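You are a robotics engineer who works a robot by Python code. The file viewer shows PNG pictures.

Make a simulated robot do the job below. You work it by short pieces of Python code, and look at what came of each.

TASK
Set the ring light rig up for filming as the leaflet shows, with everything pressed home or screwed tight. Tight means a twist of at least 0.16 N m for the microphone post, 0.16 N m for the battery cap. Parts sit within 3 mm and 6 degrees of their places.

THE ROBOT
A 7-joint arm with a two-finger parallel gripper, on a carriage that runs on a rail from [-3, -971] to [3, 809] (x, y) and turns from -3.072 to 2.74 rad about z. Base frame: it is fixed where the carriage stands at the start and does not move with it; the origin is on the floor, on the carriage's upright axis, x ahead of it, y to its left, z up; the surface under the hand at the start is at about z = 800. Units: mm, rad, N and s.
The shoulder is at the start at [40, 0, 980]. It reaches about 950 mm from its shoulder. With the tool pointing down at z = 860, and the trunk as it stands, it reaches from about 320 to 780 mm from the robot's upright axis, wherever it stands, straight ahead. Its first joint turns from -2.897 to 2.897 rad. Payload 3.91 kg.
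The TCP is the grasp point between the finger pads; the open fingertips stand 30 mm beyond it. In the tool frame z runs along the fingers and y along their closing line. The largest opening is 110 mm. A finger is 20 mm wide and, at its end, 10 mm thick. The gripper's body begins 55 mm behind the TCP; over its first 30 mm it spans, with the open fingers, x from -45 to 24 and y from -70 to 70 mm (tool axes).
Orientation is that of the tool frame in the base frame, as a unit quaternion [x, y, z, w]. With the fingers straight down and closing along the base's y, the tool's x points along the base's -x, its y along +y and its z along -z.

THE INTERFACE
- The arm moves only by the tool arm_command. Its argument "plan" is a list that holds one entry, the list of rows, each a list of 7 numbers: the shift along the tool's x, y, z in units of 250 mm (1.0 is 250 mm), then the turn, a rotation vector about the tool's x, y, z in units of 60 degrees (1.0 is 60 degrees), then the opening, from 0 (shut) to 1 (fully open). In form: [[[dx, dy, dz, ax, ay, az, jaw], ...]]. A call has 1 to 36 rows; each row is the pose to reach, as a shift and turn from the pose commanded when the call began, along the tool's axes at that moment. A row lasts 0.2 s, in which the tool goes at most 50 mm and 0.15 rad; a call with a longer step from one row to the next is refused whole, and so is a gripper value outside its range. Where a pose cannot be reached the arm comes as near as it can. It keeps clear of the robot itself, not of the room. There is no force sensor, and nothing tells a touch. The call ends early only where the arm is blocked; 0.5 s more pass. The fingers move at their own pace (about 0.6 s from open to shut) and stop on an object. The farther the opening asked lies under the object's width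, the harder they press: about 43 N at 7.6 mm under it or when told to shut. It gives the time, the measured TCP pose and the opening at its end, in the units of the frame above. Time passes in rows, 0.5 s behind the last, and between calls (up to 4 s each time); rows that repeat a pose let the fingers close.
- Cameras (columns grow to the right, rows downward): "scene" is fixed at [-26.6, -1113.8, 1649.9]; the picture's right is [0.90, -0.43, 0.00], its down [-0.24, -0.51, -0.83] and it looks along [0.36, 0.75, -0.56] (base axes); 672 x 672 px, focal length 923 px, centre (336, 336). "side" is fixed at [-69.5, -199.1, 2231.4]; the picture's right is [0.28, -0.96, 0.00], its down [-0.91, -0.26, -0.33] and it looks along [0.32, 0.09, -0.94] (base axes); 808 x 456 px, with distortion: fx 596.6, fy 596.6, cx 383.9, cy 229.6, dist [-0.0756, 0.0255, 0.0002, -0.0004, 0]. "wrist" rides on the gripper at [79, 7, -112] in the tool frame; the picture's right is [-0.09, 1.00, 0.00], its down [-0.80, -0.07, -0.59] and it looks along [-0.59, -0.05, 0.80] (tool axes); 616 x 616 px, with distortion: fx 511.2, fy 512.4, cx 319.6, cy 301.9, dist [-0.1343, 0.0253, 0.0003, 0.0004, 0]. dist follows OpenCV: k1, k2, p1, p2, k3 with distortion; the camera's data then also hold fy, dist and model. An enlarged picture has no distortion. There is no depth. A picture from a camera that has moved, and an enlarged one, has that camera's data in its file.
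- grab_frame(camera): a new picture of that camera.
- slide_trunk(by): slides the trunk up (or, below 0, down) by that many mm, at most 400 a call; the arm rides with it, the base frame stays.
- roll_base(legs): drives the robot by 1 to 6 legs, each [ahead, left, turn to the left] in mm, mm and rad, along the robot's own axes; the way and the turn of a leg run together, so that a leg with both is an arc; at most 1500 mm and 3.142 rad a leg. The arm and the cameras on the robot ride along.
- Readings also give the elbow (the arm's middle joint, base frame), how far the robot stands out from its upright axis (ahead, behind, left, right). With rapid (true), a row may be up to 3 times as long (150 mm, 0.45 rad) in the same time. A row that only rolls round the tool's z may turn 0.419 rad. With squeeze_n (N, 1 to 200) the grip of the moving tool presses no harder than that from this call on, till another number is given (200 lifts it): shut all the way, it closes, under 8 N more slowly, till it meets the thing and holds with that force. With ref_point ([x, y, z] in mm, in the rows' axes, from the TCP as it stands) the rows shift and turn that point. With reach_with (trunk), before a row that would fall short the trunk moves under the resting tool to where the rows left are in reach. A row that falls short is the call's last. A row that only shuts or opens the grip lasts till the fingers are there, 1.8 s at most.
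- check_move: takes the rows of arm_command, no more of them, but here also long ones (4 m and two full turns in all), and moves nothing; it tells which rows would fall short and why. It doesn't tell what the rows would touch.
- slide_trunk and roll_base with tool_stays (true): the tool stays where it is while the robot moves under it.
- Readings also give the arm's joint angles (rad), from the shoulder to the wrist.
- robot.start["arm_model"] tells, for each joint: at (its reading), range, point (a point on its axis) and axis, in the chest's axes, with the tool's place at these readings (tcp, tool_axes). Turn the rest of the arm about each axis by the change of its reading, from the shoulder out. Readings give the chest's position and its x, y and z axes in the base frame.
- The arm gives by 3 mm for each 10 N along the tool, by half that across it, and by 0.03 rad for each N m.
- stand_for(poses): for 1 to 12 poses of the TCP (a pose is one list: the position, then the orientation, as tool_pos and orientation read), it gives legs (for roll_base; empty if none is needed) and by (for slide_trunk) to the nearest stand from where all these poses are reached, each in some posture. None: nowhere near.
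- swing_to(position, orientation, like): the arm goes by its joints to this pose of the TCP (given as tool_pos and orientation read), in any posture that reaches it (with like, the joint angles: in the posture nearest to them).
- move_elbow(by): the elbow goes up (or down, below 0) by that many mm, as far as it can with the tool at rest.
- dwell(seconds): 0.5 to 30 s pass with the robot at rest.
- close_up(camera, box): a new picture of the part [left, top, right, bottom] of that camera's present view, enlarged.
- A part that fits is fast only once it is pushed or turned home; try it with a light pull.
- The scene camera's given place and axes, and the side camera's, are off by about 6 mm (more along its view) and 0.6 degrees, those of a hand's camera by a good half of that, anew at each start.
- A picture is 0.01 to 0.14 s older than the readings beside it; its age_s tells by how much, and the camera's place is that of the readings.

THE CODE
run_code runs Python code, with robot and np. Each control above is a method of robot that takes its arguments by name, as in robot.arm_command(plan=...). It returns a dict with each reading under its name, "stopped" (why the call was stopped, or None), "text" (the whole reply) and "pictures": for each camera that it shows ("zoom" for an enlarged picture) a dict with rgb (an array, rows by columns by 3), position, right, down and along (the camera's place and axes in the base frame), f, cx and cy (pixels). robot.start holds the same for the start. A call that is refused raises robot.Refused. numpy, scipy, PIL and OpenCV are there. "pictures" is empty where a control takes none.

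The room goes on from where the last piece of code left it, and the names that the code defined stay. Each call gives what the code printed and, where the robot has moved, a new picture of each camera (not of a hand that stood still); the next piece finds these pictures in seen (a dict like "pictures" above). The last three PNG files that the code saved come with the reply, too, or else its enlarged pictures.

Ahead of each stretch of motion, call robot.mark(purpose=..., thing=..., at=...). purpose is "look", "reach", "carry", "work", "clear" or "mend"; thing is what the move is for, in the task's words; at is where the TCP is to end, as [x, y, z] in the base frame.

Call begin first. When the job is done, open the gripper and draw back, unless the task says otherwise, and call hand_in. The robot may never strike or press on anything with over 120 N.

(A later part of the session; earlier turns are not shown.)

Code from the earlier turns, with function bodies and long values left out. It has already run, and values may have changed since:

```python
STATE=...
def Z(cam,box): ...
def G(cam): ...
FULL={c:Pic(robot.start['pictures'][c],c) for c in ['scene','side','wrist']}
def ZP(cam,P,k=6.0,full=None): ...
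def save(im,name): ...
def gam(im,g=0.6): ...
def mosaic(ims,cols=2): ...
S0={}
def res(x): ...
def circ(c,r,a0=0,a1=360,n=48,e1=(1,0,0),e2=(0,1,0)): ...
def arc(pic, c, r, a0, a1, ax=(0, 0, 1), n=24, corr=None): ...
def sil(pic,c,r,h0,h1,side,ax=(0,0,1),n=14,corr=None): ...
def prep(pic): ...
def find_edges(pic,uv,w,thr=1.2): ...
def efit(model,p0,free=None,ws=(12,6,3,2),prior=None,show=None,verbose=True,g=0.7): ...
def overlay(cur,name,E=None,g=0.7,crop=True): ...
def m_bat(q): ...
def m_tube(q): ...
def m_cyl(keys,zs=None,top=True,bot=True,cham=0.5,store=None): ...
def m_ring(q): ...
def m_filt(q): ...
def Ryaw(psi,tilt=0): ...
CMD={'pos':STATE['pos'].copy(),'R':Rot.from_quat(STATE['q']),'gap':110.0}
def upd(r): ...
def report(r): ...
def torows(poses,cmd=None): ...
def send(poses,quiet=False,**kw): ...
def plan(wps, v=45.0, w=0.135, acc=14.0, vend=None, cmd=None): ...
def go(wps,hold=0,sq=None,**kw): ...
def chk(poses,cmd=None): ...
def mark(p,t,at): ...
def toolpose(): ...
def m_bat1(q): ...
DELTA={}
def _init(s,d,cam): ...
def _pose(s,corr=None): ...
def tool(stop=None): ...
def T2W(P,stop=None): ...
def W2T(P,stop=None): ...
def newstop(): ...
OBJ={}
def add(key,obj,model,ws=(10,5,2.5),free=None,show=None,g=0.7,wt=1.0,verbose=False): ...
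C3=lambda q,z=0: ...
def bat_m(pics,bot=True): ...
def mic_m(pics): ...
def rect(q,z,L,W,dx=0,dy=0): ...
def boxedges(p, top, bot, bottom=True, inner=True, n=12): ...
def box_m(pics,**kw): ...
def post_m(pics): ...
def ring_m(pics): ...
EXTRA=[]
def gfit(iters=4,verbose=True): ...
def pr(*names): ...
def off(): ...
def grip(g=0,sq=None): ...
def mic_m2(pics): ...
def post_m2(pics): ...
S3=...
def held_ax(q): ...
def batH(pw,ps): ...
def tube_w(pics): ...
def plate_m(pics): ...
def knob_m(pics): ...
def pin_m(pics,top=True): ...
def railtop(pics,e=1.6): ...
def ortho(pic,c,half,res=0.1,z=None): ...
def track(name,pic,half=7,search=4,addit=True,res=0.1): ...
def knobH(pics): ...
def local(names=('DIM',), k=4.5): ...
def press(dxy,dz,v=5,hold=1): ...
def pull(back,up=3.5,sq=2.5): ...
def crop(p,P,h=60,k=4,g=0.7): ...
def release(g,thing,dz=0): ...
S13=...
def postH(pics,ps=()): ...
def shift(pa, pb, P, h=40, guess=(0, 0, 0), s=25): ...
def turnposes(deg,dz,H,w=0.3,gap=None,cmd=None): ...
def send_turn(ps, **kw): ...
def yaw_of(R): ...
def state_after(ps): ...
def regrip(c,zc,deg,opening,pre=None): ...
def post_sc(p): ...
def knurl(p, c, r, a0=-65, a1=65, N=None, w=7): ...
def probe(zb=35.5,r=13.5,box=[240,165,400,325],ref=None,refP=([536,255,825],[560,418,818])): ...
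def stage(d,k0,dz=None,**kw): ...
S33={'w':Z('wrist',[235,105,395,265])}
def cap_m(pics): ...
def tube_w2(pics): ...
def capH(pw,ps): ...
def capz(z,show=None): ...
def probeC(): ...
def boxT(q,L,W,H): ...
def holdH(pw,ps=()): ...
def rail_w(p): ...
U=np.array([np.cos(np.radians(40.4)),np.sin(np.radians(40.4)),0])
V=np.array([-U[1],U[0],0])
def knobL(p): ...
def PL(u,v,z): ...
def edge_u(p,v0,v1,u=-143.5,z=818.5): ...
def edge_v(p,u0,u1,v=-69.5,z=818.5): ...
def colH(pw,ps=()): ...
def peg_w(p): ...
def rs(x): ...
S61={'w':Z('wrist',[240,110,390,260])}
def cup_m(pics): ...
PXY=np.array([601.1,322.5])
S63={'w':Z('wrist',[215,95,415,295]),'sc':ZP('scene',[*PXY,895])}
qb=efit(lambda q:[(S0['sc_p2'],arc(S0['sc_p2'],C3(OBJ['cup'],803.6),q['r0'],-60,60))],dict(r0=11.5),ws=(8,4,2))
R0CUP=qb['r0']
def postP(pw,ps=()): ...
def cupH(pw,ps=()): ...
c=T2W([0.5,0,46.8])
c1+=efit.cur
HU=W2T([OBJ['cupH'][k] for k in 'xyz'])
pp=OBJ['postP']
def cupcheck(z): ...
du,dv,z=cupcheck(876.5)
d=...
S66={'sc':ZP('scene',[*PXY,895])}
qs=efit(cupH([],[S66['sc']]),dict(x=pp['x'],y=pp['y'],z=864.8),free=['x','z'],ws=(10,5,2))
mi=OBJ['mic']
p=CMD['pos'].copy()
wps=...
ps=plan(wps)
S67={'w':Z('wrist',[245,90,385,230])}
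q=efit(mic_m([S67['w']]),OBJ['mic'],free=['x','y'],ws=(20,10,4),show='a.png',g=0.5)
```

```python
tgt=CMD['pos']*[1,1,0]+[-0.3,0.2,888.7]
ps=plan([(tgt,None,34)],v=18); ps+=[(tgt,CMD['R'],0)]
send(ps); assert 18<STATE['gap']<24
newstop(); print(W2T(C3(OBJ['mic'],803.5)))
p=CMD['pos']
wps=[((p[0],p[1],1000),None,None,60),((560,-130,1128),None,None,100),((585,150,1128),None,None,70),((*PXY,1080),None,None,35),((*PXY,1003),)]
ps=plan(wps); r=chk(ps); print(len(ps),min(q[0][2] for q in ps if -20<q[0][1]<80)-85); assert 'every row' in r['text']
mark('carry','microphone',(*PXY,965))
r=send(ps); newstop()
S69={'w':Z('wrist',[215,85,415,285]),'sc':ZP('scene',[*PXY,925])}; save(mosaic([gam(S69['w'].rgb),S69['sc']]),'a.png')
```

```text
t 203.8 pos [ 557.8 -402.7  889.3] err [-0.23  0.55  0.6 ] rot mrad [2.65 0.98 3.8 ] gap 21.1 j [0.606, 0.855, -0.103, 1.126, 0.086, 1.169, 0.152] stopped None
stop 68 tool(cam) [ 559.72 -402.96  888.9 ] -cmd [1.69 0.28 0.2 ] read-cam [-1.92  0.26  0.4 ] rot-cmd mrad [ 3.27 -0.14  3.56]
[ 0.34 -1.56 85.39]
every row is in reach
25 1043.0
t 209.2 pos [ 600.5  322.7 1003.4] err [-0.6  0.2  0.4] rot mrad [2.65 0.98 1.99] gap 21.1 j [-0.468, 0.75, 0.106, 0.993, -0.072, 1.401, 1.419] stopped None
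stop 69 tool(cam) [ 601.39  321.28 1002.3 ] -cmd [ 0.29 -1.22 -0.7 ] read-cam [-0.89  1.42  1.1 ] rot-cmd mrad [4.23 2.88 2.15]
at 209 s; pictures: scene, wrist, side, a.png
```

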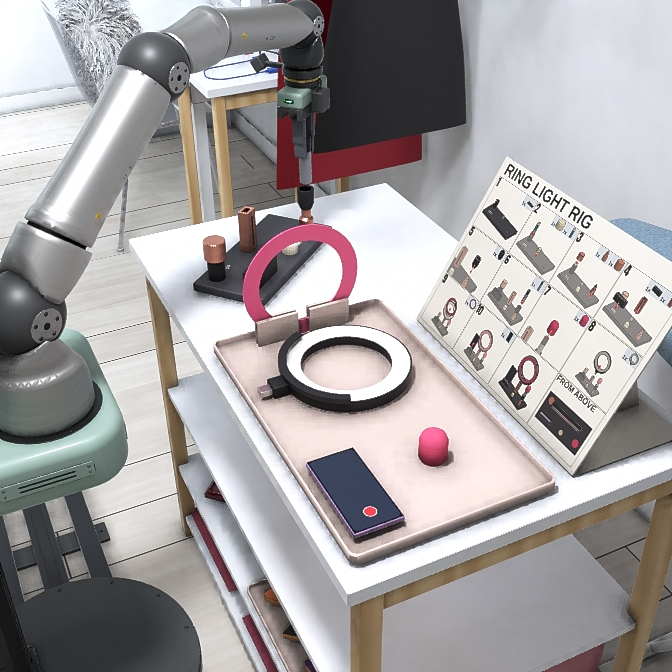

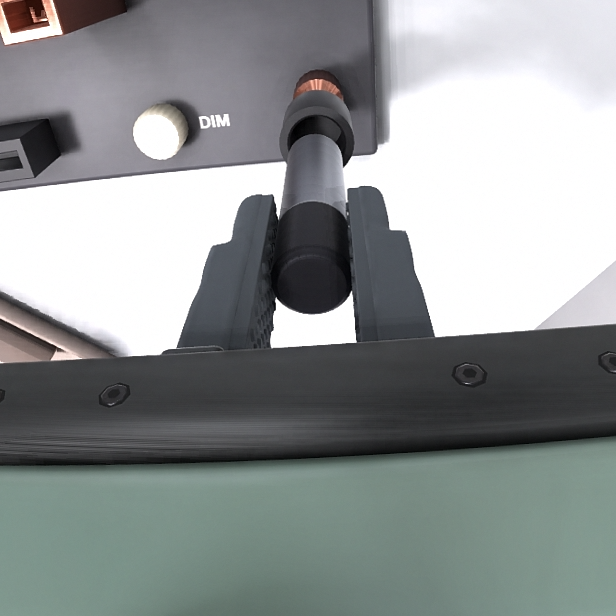

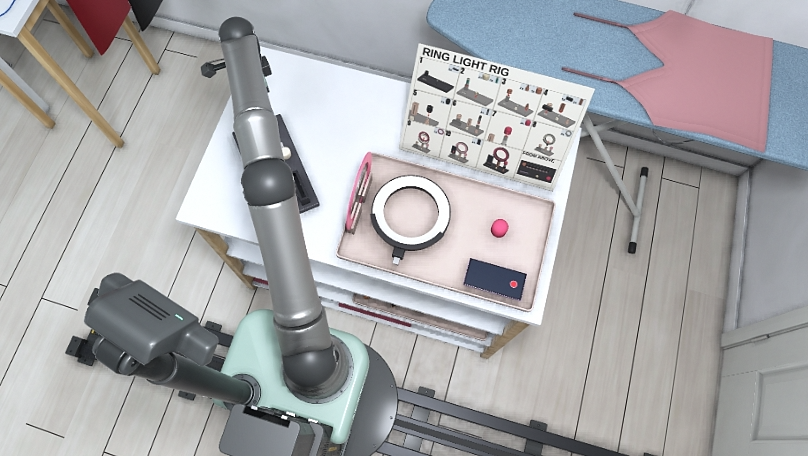

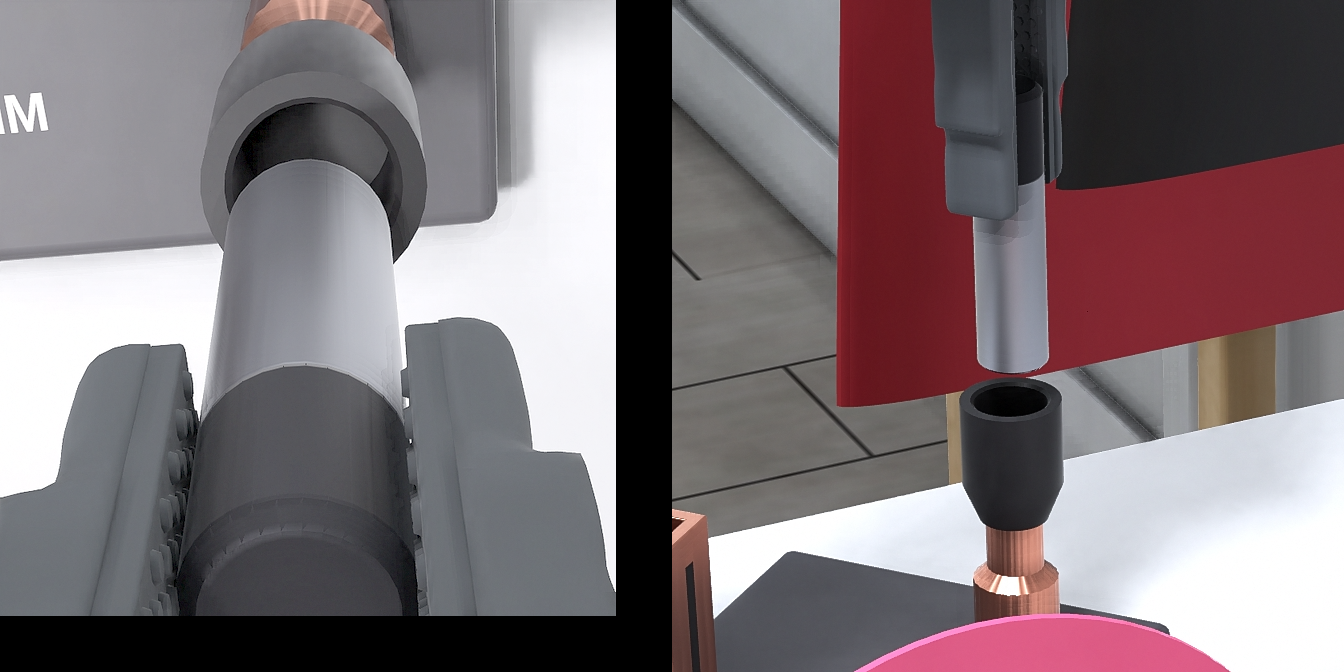

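```python
def lateral(p,c):
    v=np.asarray(c,float)-p.pose()[1]; v[2]=0; v/=np.linalg.norm(v); return np.array([v[1],-v[0],0])
def solve2(pw,ps,Aw,Bw,As,Bs):
    # A = held, B = target, each as seen by the wrist (w) and scene (s) camera; returns B - A in the level plane
    lw,ls=lateral(pw,Bw),lateral(ps,Bs); b=[(np.asarray(Bw)-Aw)@lw,(np.asarray(Bs)-As)@ls]
    return np.r_[np.linalg.solve(np.array([lw[:2],ls[:2]]),b),0]
def micH(p,w):
    def m(q):
        ax=held_ax(q); c=C3(q,q['z'])
        return [(p,sil(p,c,10.95,3,42,s,ax,n=20)) for s in(-1,1)]+[(p,arc(p,c+ax*1.0,10.9,-60,60,ax))]+([(p,arc(p,c+ax*62.3,10.95,-70,70,ax))] if w else [])
    return m
def cupT(p,w):
    def m(q):
        c=C3(q,q['z'])
        if w: return [(p,arc(p,c+[0,0,40],15.9,-110,-60,n=12)),(p,arc(p,c+[0,0,40],15.9,60,110,n=12)),(p,arc(p,c+[0,0,38.8],11.35,-60,60)),(p,arc(p,c+[0,0,40],15.9,-50,50))]
        return [(p,sil(p,c,15.9,15,38,s)) for s in(-1,1)]+[(p,arc(p,c+[0,0,40],15.9,110,250))]
    return m
HM=np.array([0.3,0,85.2])
def miccheck():
    pw=Z('wrist',[245,85,395,235]); ps=ZP('scene',[*PXY,925]); c=T2W(HM); cur=[]
    As=efit(micH(ps,0),dict(x=c[0],y=c[1],z=c[2],tx=0,ty=0),free=['x','z','ty'],ws=(8,4,2)); cur+=efit.cur
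    Bs=efit(cupT(ps,0),dict(x=600.8,y=322.2,z=864.5),free=['x','z'],ws=(6,3,2)); cur+=efit.cur
    Aw=efit(micH(pw,1),dict(x=c[0],y=c[1],z=c[2],tx=0,ty=0),free=['x','y','tx'],ws=(14,7,3)); cur+=efit.cur
    Bw=efit(cupT(pw,1),dict(x=600.8,y=322.2,z=864.5+c[2]-As['z']),free=['x','y'],ws=(20,10,5,2.5)); cur+=efit.cur
    overlay(cur,'a.png',g=0.5); d=solve2(pw,ps,C3(Aw),C3(Bw),C3(As),C3(Bs)); d2=C3(Bw)-C3(Aw); print('two views',d,'wrist only',d2,'z',As['z']); return (d+d2)/2,As['z']
d,z=miccheck()
S69['wcol']=Z('wrist',[0,0,103,103]); S69['wh']=Z('wrist',[0,100,103,203])
```

```text
x=602.09(±0.20) z=917.12(±0.22) ty=-2.67(±18.16) | n 64 med 0.47
x=600.81(±0.13) z=864.19(±0.09) | n 52 med 0.37
x=601.83(±0.03) y=320.36(±0.02) tx=5.51(±0.69) | n 88 med 0.17
x=600.92(±0.05) y=322.60(±0.05) | n 69 med 0.64
two views [-0.63  1.82  0.  ] wrist only [-0.91  2.24  0.  ] z 917.1181964585031
at 209 s; pictures: a.png
```

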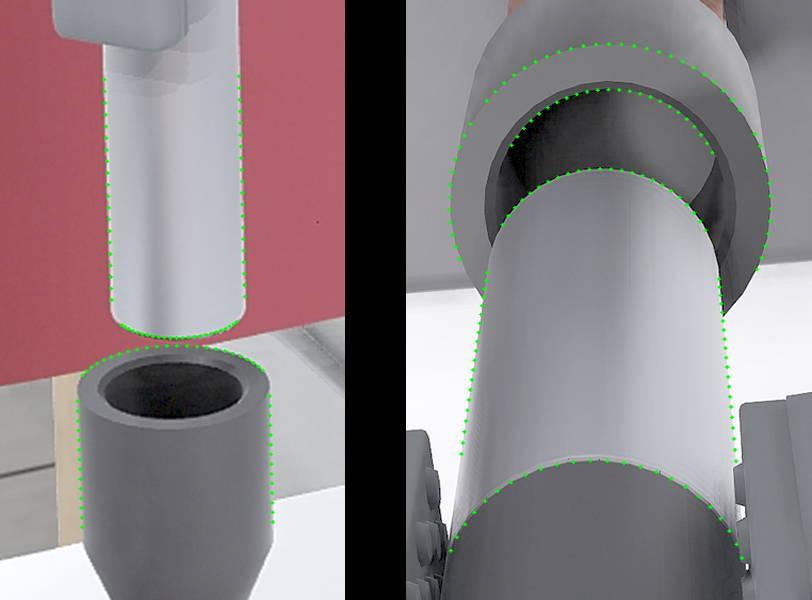

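```python
go([(CMD['pos']+d*0.85+[0,0,907.2-z],)],v=8); newstop()
d,z=miccheck()
if np.linalg.norm(d)<1.2:
    mark('work','microphone',CMD['pos']+[0,0,-27])
    press(d[:2]*0.8,z-880+7,v=6); newstop(); print(T2W(HM))
    S71={'sc':ZP('scene',[*PXY,925])}; save(S71['sc'],'b.png')
```

```text
2 rows
t 210.1 pos [601.1 323.8 993.2] err [ 0.66 -0.43  0.12] rot mrad [2.65 0.98 1.99] gap 21.1 j [-0.469, 0.754, 0.106, 1.016, -0.072, 1.375, 1.421] stopped None
stop 70 tool(cam) [600.59 322.84 993.4 ] -cmd [ 0.15 -1.39  0.32] read-cam [ 0.51  0.96 -0.2 ] rot-cmd mrad [3.48 1.58 2.99]
x=601.52(±0.20) z=906.85(±0.22) ty=-12.48(±19.22) | n 64 med 0.44
x=600.89(±0.13) z=864.21(±0.15) | n 39 med 0.6
x=601.16(±0.03) y=321.88(±0.02) tx=3.81(±0.74) | n 88 med 0.2
x=600.81(±0.04) y=322.81(±0.03) | n 67 med 0.65
two views [0.03 0.37 0.  ] wrist only [-0.34  0.93  0.  ] z 906.8533414087898
t 212.1 pos [600.  324.3 964.1] err [-0.32 -0.45  4.87] rot mrad [ 3.63 -1.67  1.99] gap 21.1 j [-0.471, 0.766, 0.103, 1.077, -0.072, 1.3, 1.424] stopped None
stop 71 tool(cam) [599.22 324.06 964.  ] -cmd [-1.1  -0.69  4.77] read-cam [0.78 0.24 0.1 ] rot-cmd mrad [4.61 0.04 0.74]
[599.02 324.68 878.8 ]
at 212 s; pictures: scene, wrist, side, a.png, b.png
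```

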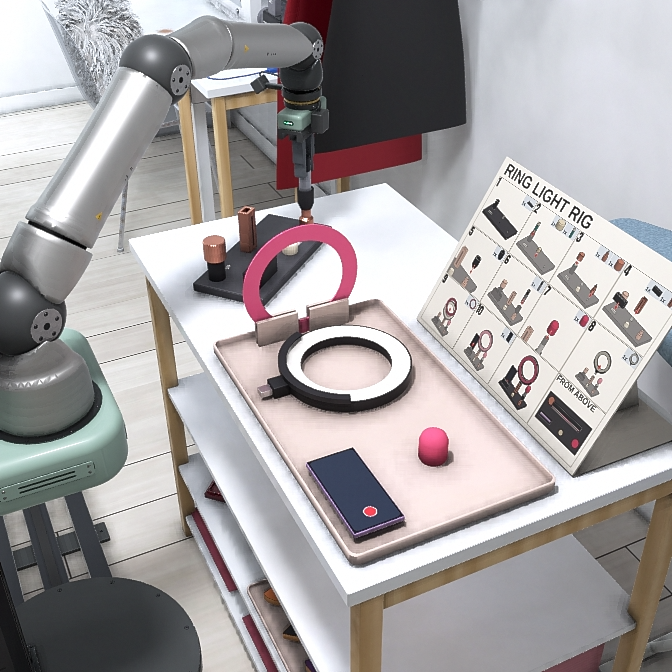

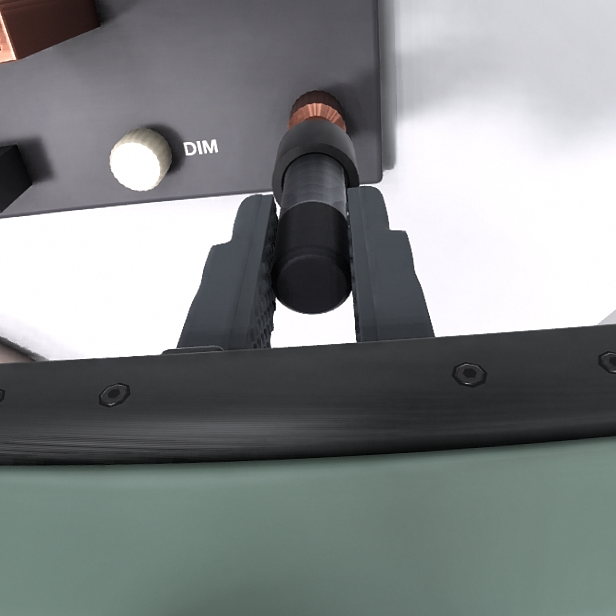

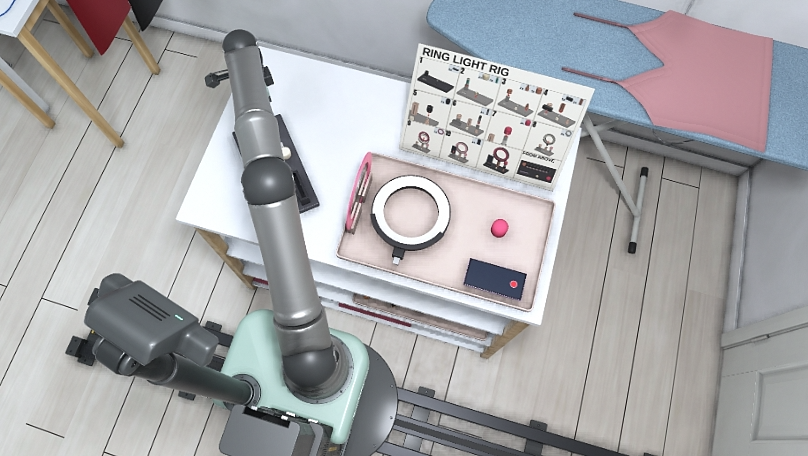

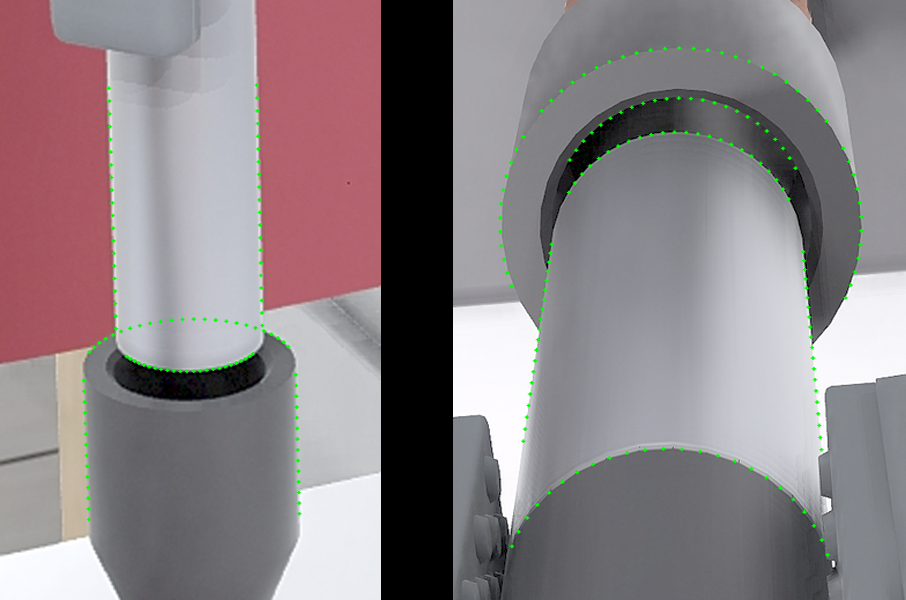

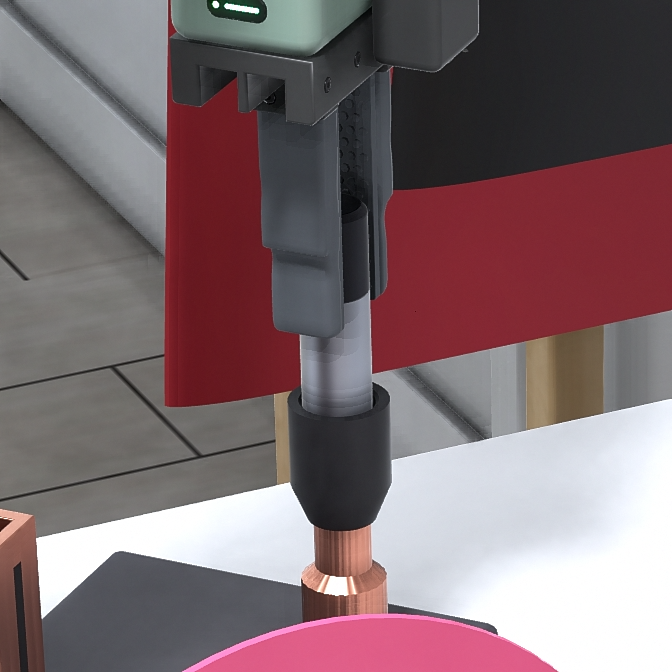

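```python
def micz(z):
    p=ZP('scene',[*PXY,925]); return p,efit(lambda q:[(p,arc(p,[600.8,322.2,q['z']+62.3],10.95,5,75))],dict(z=z),ws=(10,5,2))['z']
_,z0=micz(878.5)
p=CMD['pos'].copy(); send([(p+[0,0,-2.8],CMD['R'],0)],quiet=True); _,z1=micz(z0)
pull(7.7-(z0-z1),up=2.8); newstop(); ps_,z2=micz(z1+1); save(ps_,'a.png')
```

```text
z=879.08(±0.11) | n 22 med 0.46
z=879.00(±0.12) | n 22 med 0.4
t 214.0 pos [600.4 324.7 967.6] err [ 0.08 -0.05  0.75] rot mrad [2.65 0.98 1.99] gap 21.7 j [-0.469, 0.764, 0.101, 1.072, -0.07, 1.309, 1.422] stopped None
stop 72 tool(cam) [600.03 322.43 966.65] -cmd [-0.29 -2.32 -0.2 ] read-cam [0.37 2.27 0.95] rot-cmd mrad [ 4.42 -0.74  2.7 ]
z=880.44(±0.09) | n 21 med 0.03
at 214 s; pictures: scene, wrist, side, a.png
```

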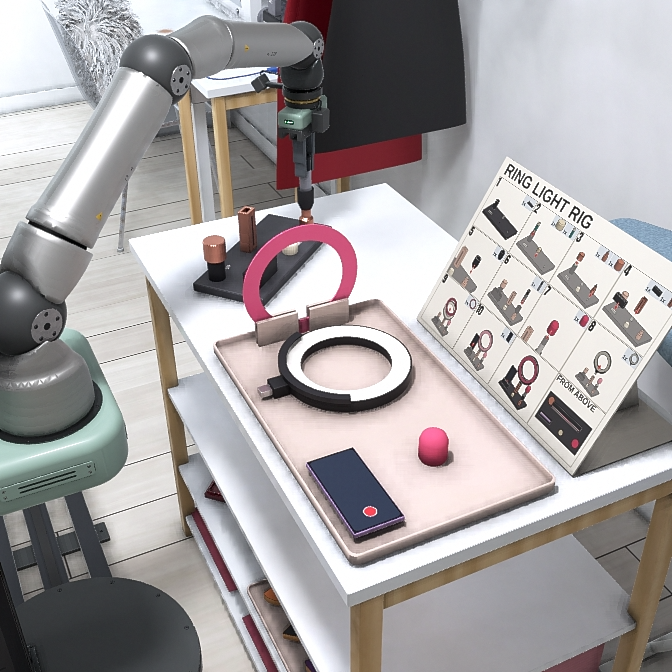

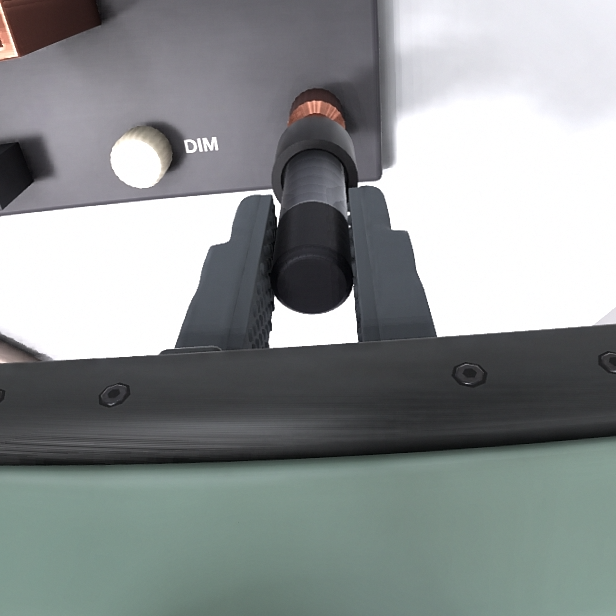

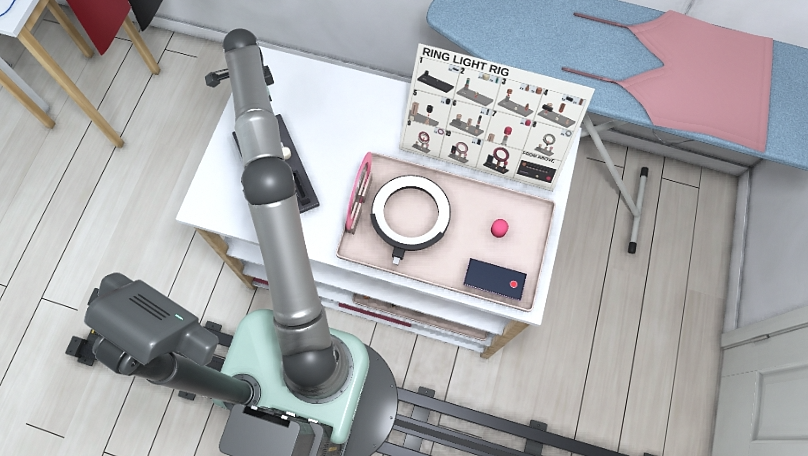

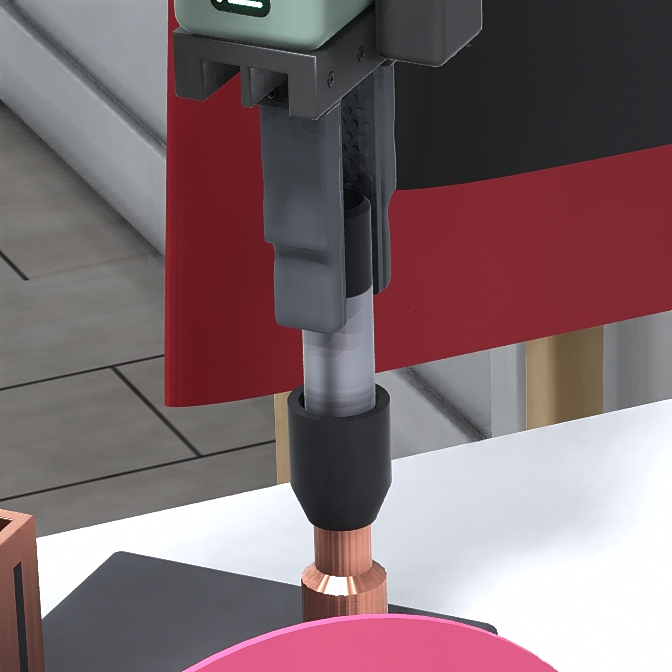

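```python
for p,c0,zt in ((S61['w'],(563.99,-241.9),843.6),(S63['wc'],(OBJ['cupH']['x'],OBJ['cupH']['y']),OBJ['cupH']['z']+40)):
    q1=efit(lambda q:[(p,arc(p,C3(q,q['zt']),15.9,110,250,n=40)),(p,arc(p,C3(q,q['zt']),15.9,-60,60,n=30))],dict(x=c0[0],y=c0[1],zt=zt),ws=(6,3,2)); c1=efit.cur
    q2=efit(lambda q:[(p,arc(p,C3(q1,q1['zt']-q['ch']),q['rb'],-60,60,n=30)),(p,arc(p,C3(q1,q1['zt']-q['ch']),q['rb'],120,240,n=30))],dict(ch=1.2,rb=11.35),ws=(4,2)); c1+=efit.cur
    q3=efit(lambda q:[(p,arc(p,C3(q1,q1['zt']-q['dep']),q2['rb'],135,215,n=30))],dict(dep=24.5),ws=(20,10,4,2)); c1+=efit.cur
    overlay(c1,'a.png' if p is S61['w'] else 'b.png',g=0.4)
# the same for the battery tube
p=S3['w']; t=OBJ['tube']; q3=efit(lambda q:[(p,arc(p,C3(t,t['zt']-q['dep']),t['rb'],135,175,n=20))],dict(dep=50),ws=(20,10,4,2),show='c.png',g=0.4)
```

```text
x=564.13(±0.04) y=-242.07(±0.05) zt=843.27(±0.13) | n 70 med 0.25
ch=0.98(±0.04) rb=11.52(±0.01) | n 57 med 0.23
dep=24.88(±0.06) | n 26 med 0.16
x=600.28(±0.04) y=321.45(±0.05) zt=933.51(±0.09) | n 69 med 0.25
ch=0.98(±0.02) rb=11.53(±0.01) | n 60 med 0.22
dep=24.72(±0.04) | n 29 med 0.21
dep=49.25(±0.15) | n 16 med 0.25
at 214 s; pictures: a.png, b.png, c.png
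```

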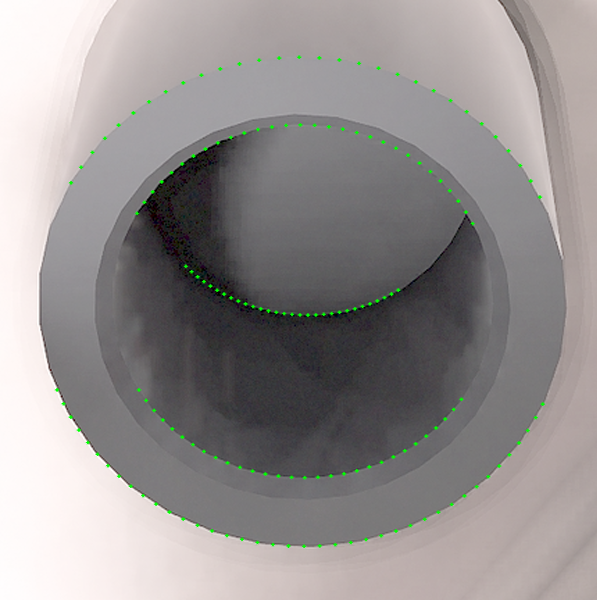

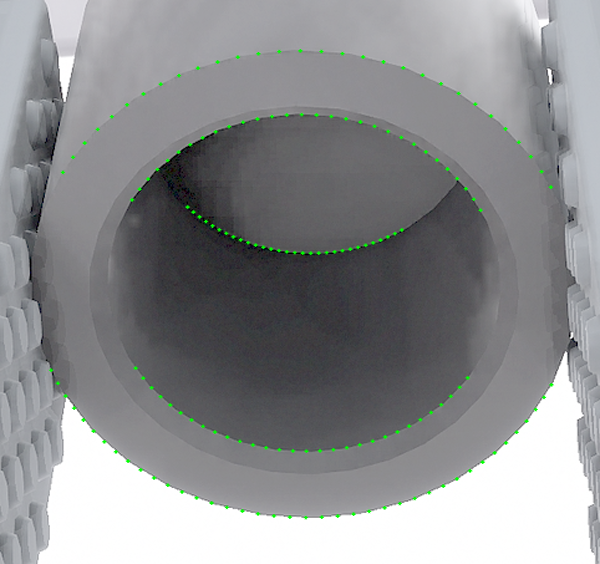

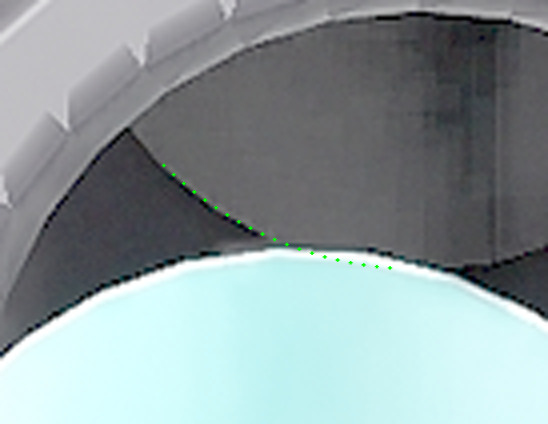

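```python
print(shift(S71['sc'],ps_,T2W([0,-40,-50],71),h=40))
p=CMD['pos'].copy(); mark('mend','microphone',p+[0,0,-1.5])
ps=plan([(p+[0,0,29],)],v=12); send(ps,squeeze_n=200); newstop()
d,z=miccheck()
```

```text
(np.float64(0.97), np.float64(1.75), 0.94)
t 215.2 pos [600.9 324.2 995.3] err [ 0.58 -0.55 -0.55] rot mrad [2.65 0.98 1.99] gap 20.8 j [-0.473, 0.752, 0.101, 1.014, -0.066, 1.377, 1.419] stopped None
stop 73 tool(cam) [600.08 323.64 994.08] -cmd [-0.24 -1.11 -1.77] read-cam [0.82 0.56 1.22] rot-cmd mrad [4.9  0.15 1.81]
x=602.08(±0.21) z=908.05(±0.24) ty=-7.52(±21.84) | n 64 med 0.48
x=600.88(±0.15) z=864.20(±0.15) | n 39 med 0.52
x=600.86(±0.03) y=322.86(±0.02) tx=-0.24(±0.79) | n 77 med 0.22
x=600.23(±0.04) y=323.56(±0.03) | n 69 med 0.71
two views [-0.23  0.12  0.  ] wrist only [-0.62  0.7   0.  ] z 908.0481695769528
at 215 s; pictures: scene, wrist, side, a.png
```

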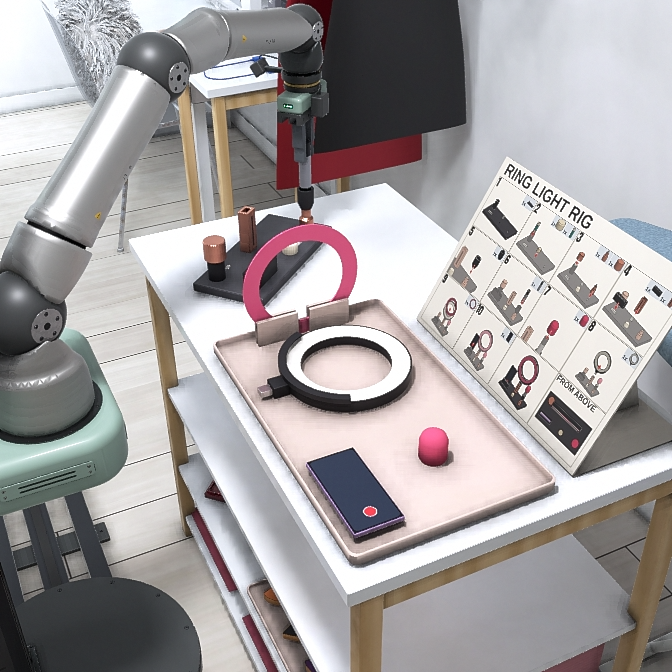

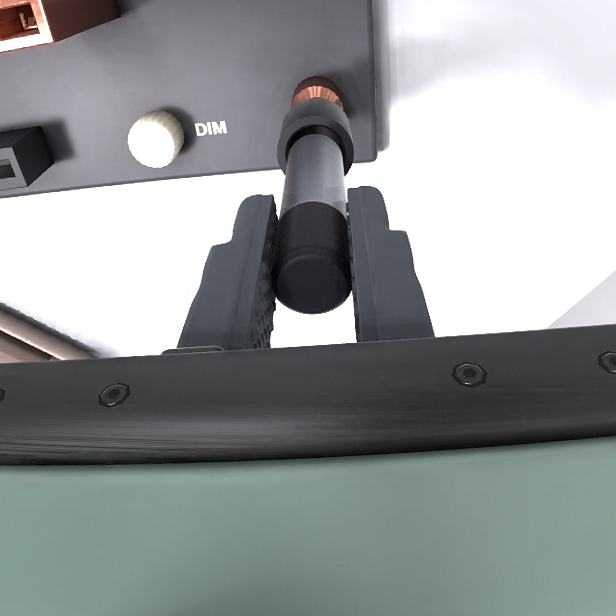

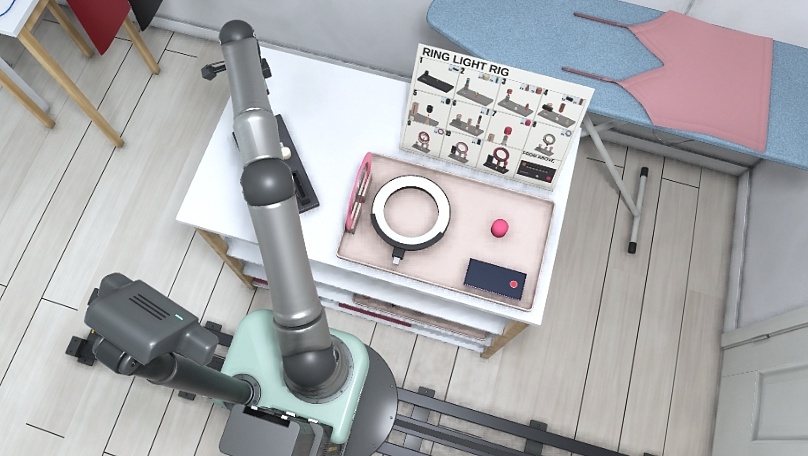

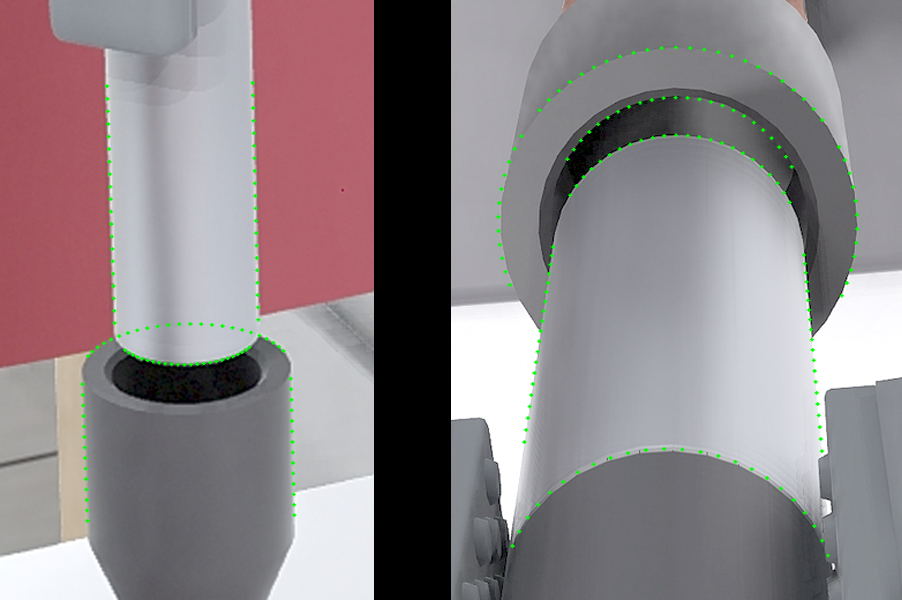

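```python
p=CMD['pos']+[d[0]*0.7,d[1]*0.7,0]
ps=plan([(p+[0,0,882.3-z],)],v=8); send(ps); _,za=micz(882.3)
send([(CMD['pos'],CMD['R'],28)]); ps_,zb=micz(880); newstop(); print(za,zb); save(ps_,'a.png')
```

```text
t 216.4 pos [600.6 324.5 970.1] err [ 0.58 -0.54 -0.  ] rot mrad [2.65 0.98 1.99] gap 20.8 j [-0.473, 0.763, 0.098, 1.066, -0.066, 1.316, 1.421] stopped None
z=884.18(±0.08) | n 21 med 0.04
t 216.9 pos [600.1 325.  970.1] err [ 0.08 -0.04 -0.  ] rot mrad [2.65 0.98 1.99] gap 28.0 j [-0.473, 0.761, 0.098, 1.068, -0.066, 1.314, 1.421] stopped None
z=879.28(±0.12) | n 24 med 0.38
stop 74 tool(cam) [600.03 323.48 969.65] -cmd [ 0.01 -1.56 -0.45] read-cam [0.07 1.52 0.45] rot-cmd mrad [3.47 0.57 1.77]
884.1787068039552 879.281900586755
at 217 s; pictures: scene, wrist, side, a.png
```

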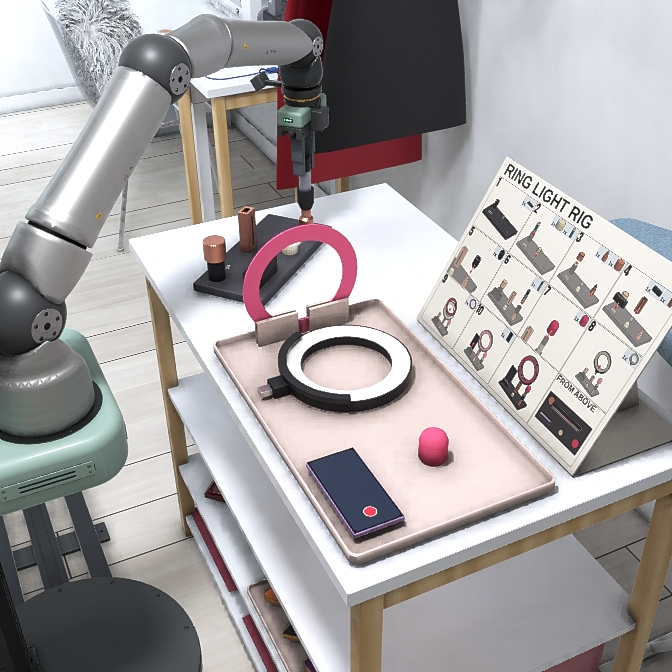

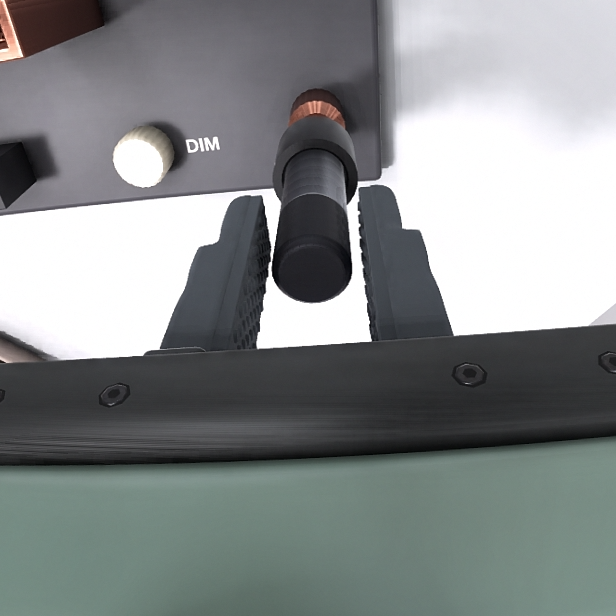

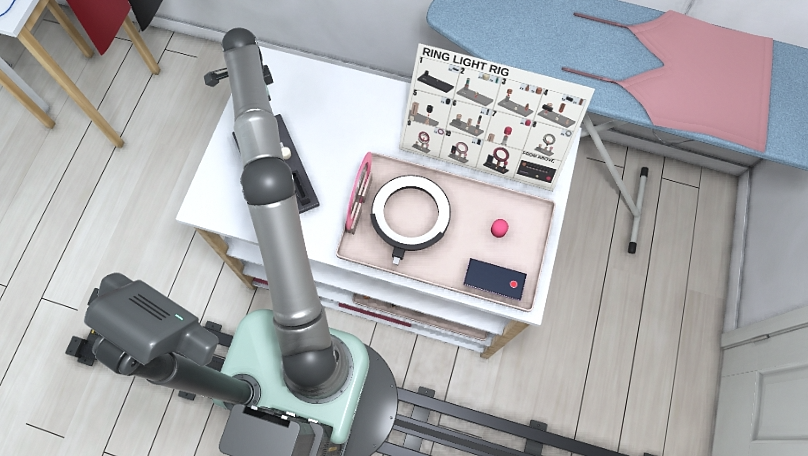

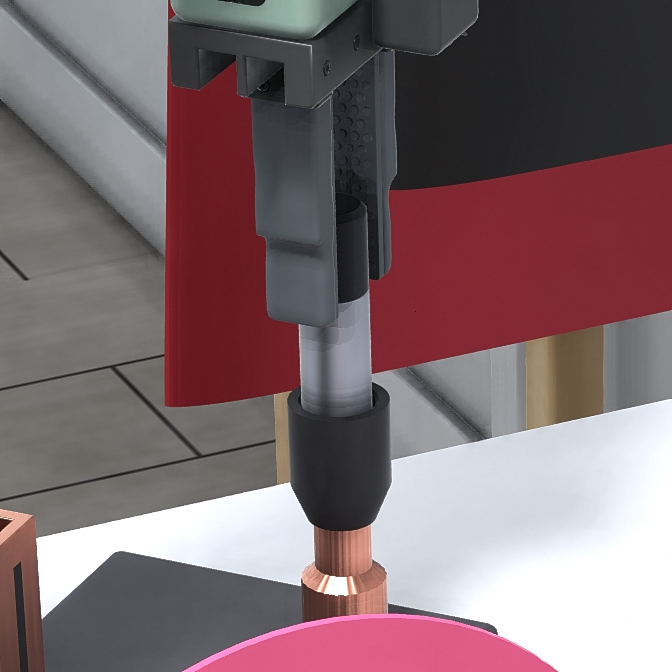

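```python
sf=ZP('scene',[494,-328.5,825]); sd=ZP('side',[494,-328.5,825])
def foam_m(pics): return lambda q:[(p,sil(p,C3(q),q['r'],810,830,s)) for p in pics for s in(-1,1)]
OBJ['foam']=efit(foam_m([sf,S33['w'] if False else S61['wf'],S13['wf']]),dict(x=494.3,y=-328.6,r=20),ws=(10,5,2.5),show='a.png'); fo=OBJ['foam']
# outline of the dome from the scene view
print([ (lambda uv:sf.onz(np.array(uv,float),z))(sf.proj([fo['x'],fo['y'],z])) for z in ()]); 
ov=[(sf,circ(C3(fo,z),r_,n=40)) for z,r_ in ((803.6,17.5),(807,20),(836,20),(845,14),(848.5,5))]; overlay(ov,'b.png')
p=CMD['pos'].copy(); mark('clear','microphone',(p[0],p[1],1040))
wps=[((p[0],p[1],1060),None,42,35),((570,140,1085),None,50,70),((515,-120,1075),None,None,100),((fo['x'],fo['y'],980),None,56,50),((fo['x'],fo['y'],897),)]
ps=plan(wps); chk(ps); print(len(ps),min(q[0][2] for q in ps if -40<q[0][1]<100)-30, [np.round(q[0]) for q in ps[:8]])
mark('reach','foam windscreen',(fo['x'],fo['y'],843))
r=send(ps); newstop()
S75={'w':Z('wrist',[230,95,400,265])}
q=efit(foam_m([S75['w']]),fo,free=['x','y'],ws=(20,10,4),prior={'x':(fo['x'],1),'y':(fo['y'],1)},show='c.png'); print(W2T(C3(q,825)),off())
```

```text
x=493.98(±0.02) y=-328.70(±0.05) r=19.92(±0.02) | n 70 med 0.38
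[]
every row is in reach
23 1049.6155806401896 [array([600., 325., 978.]), array([ 600.,  325., 1000.]), array([ 600.,  324., 1034.]), array([ 596.,  297., 1063.]), array([ 589.,  255., 1069.]), array([ 582.,  213., 1075.]), array([ 575.,  170., 1080.]), array([ 567.,  127., 1083.])]
t 221.9 pos [ 495.  -329.6  896.6] err [ 1.02 -0.9  -0.4 ] rot mrad [ 2.65  0.98 -2.48] gap 56.0 j [0.524, 0.597, -0.145, 1.58, 0.099, 0.974, 0.166] stopped None
stop 75 tool(cam) [ 494.17 -330.43  895.75] -cmd [ 0.19 -1.74 -1.25] read-cam [0.83 0.83 0.85] rot-cmd mrad [ 3.55  2.75 -3.01]
x=493.34(±0.04) y=-329.28(±0.06) | n 30 med 0.0
[ 1.1   0.09 70.75] [ 0.19 -1.74 -1.25]
at 222 s; pictures: scene, wrist, side, a.png, b.png, c.png
```

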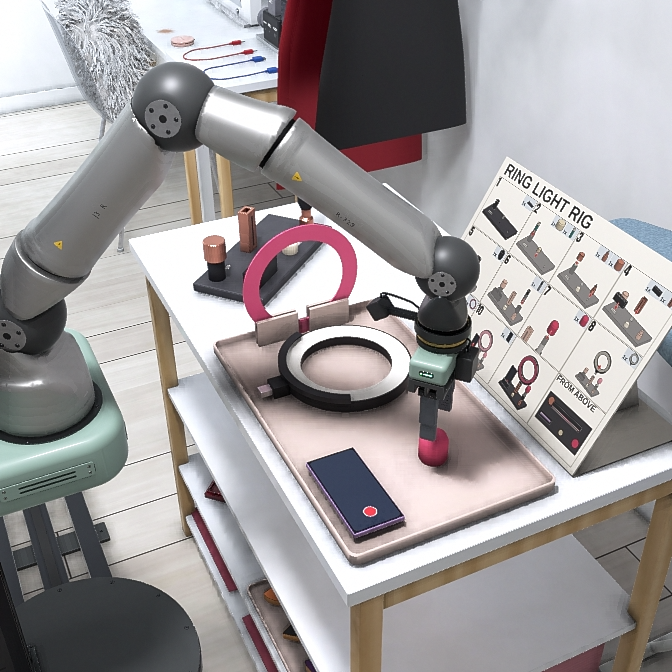

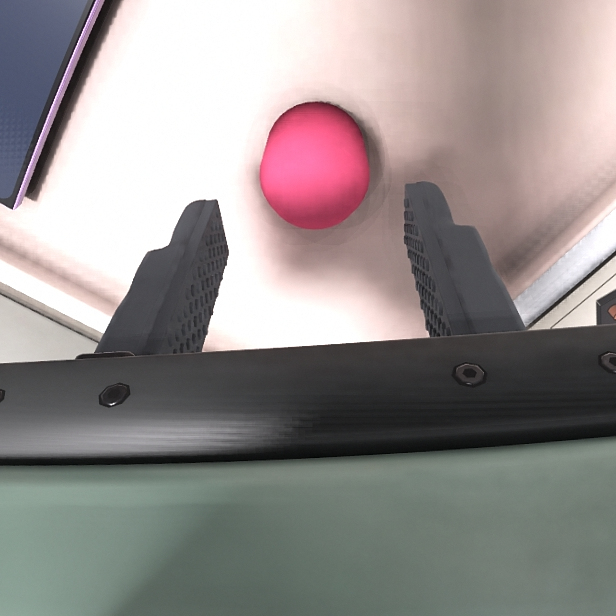

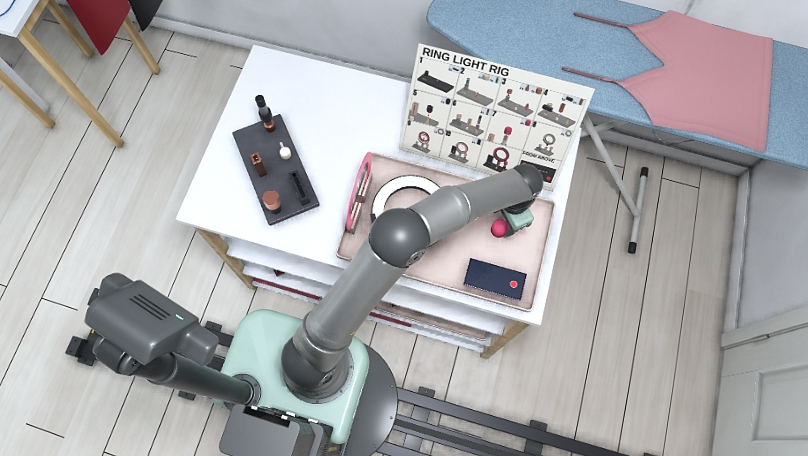

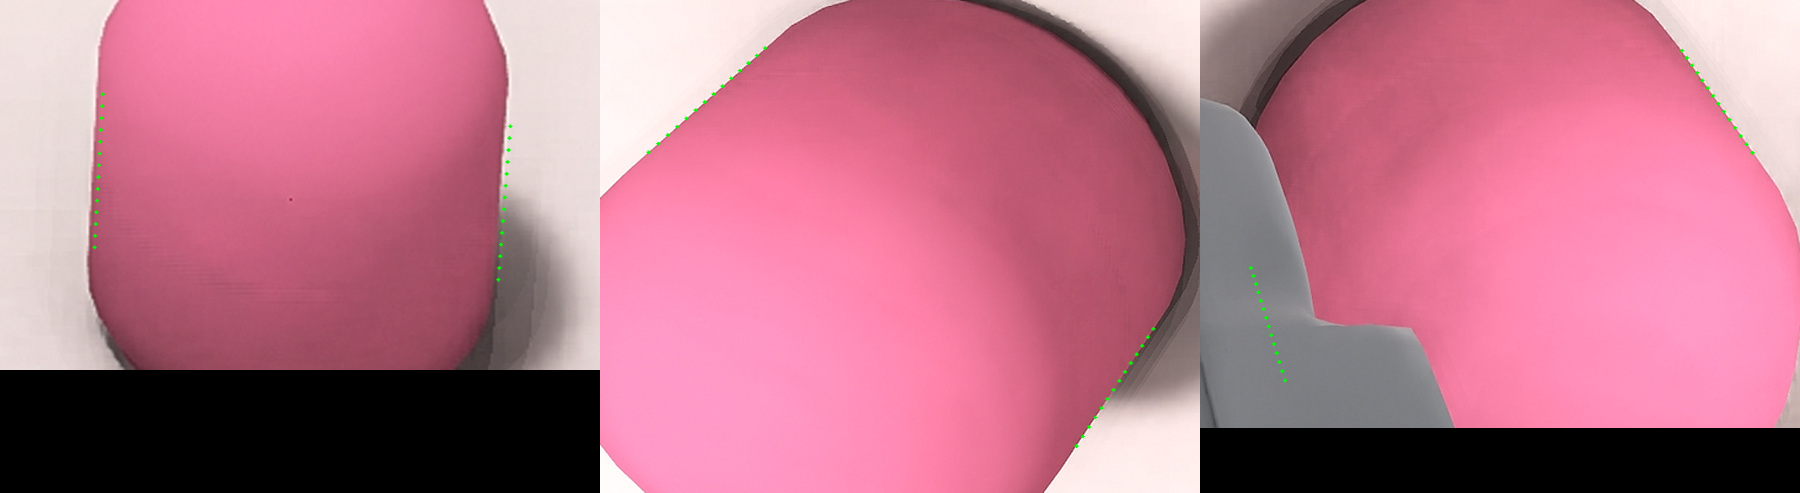

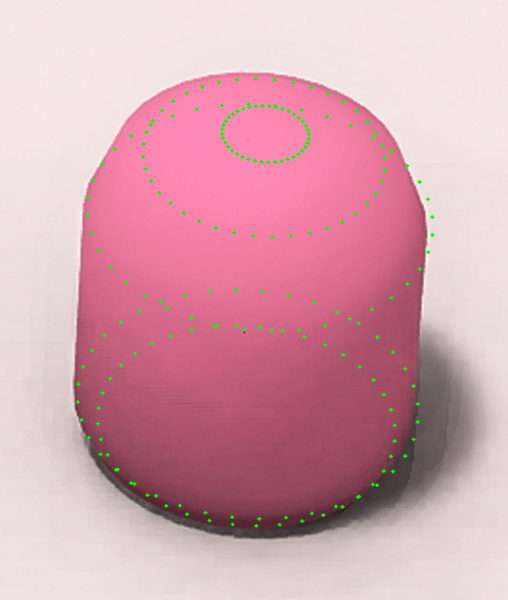

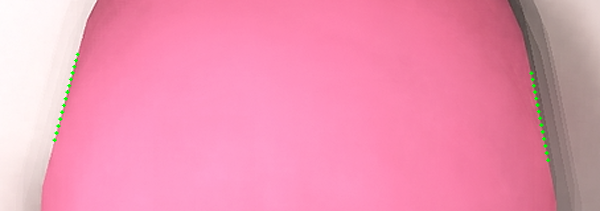

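```python
tgt=CMD['pos']*[1,1,0]+[-0.5,0.5,843.8]
ps=plan([(tgt,None,52)],v=18); ps+=[(tgt,CMD['R'],0)]
send(ps); assert 34<STATE['gap']<42
newstop(); print(W2T(C3(fo,803.6)))
S76={'w':Z('wrist',[225,135,405,315])}
p=CMD['pos']
wps=[((p[0],p[1],980),None,None,60),((520,-110,1088),None,None,100),((585,200,1088),None,None,70),((*PXY,1075),None,None,25),((*PXY,1028),)]
ps=plan(wps); r=chk(ps); print(len(ps),min(q[0][2] for q in ps if -20<q[0][1]<80)-40); assert 'every row' in r['text']
mark('carry','foam windscreen',(*PXY,982))
r=send(ps); newstop()
S77={'w':Z('wrist',[215,85,415,285]),'sc':ZP('scene',[*PXY,975])}; save(mosaic([gam(S77['w'].rgb),S77['sc']]),'a.png')
```

```text
t 224.1 pos [ 492.6 -328.6  843.2] err [-0.88 -0.4  -0.6 ] rot mrad [ 3.63 -1.67 -2.48] gap 38.2 j [0.529, 0.667, -0.136, 1.623, 0.113, 0.86, 0.154] stopped None
stop 76 tool(cam) [ 493.48 -329.79  842.28] -cmd [-0.   -1.59 -1.52] read-cam [-0.88  1.19  0.92] rot-cmd mrad [ 3.62 -0.37 -2.17]
[ 0.4   0.99 38.69]
every row is in reach
23 1047.9775782689544
t 229.2 pos [ 600.7  324.2 1027.5] err [-0.4  1.7 -0.5] rot mrad [ 3.63 -1.67 -2.48] gap 38.2 j [-0.464, 0.745, 0.122, 0.935, -0.082, 1.464, 1.429] stopped None
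stop 77 tool(cam) [ 600.7   322.26 1027.57] -cmd [-0.4  -0.24 -0.43] read-cam [ 0.    1.94 -0.07] rot-cmd mrad [ 4.68 -1.47 -3.74]
at 229 s; pictures: scene, wrist, side, a.png
```

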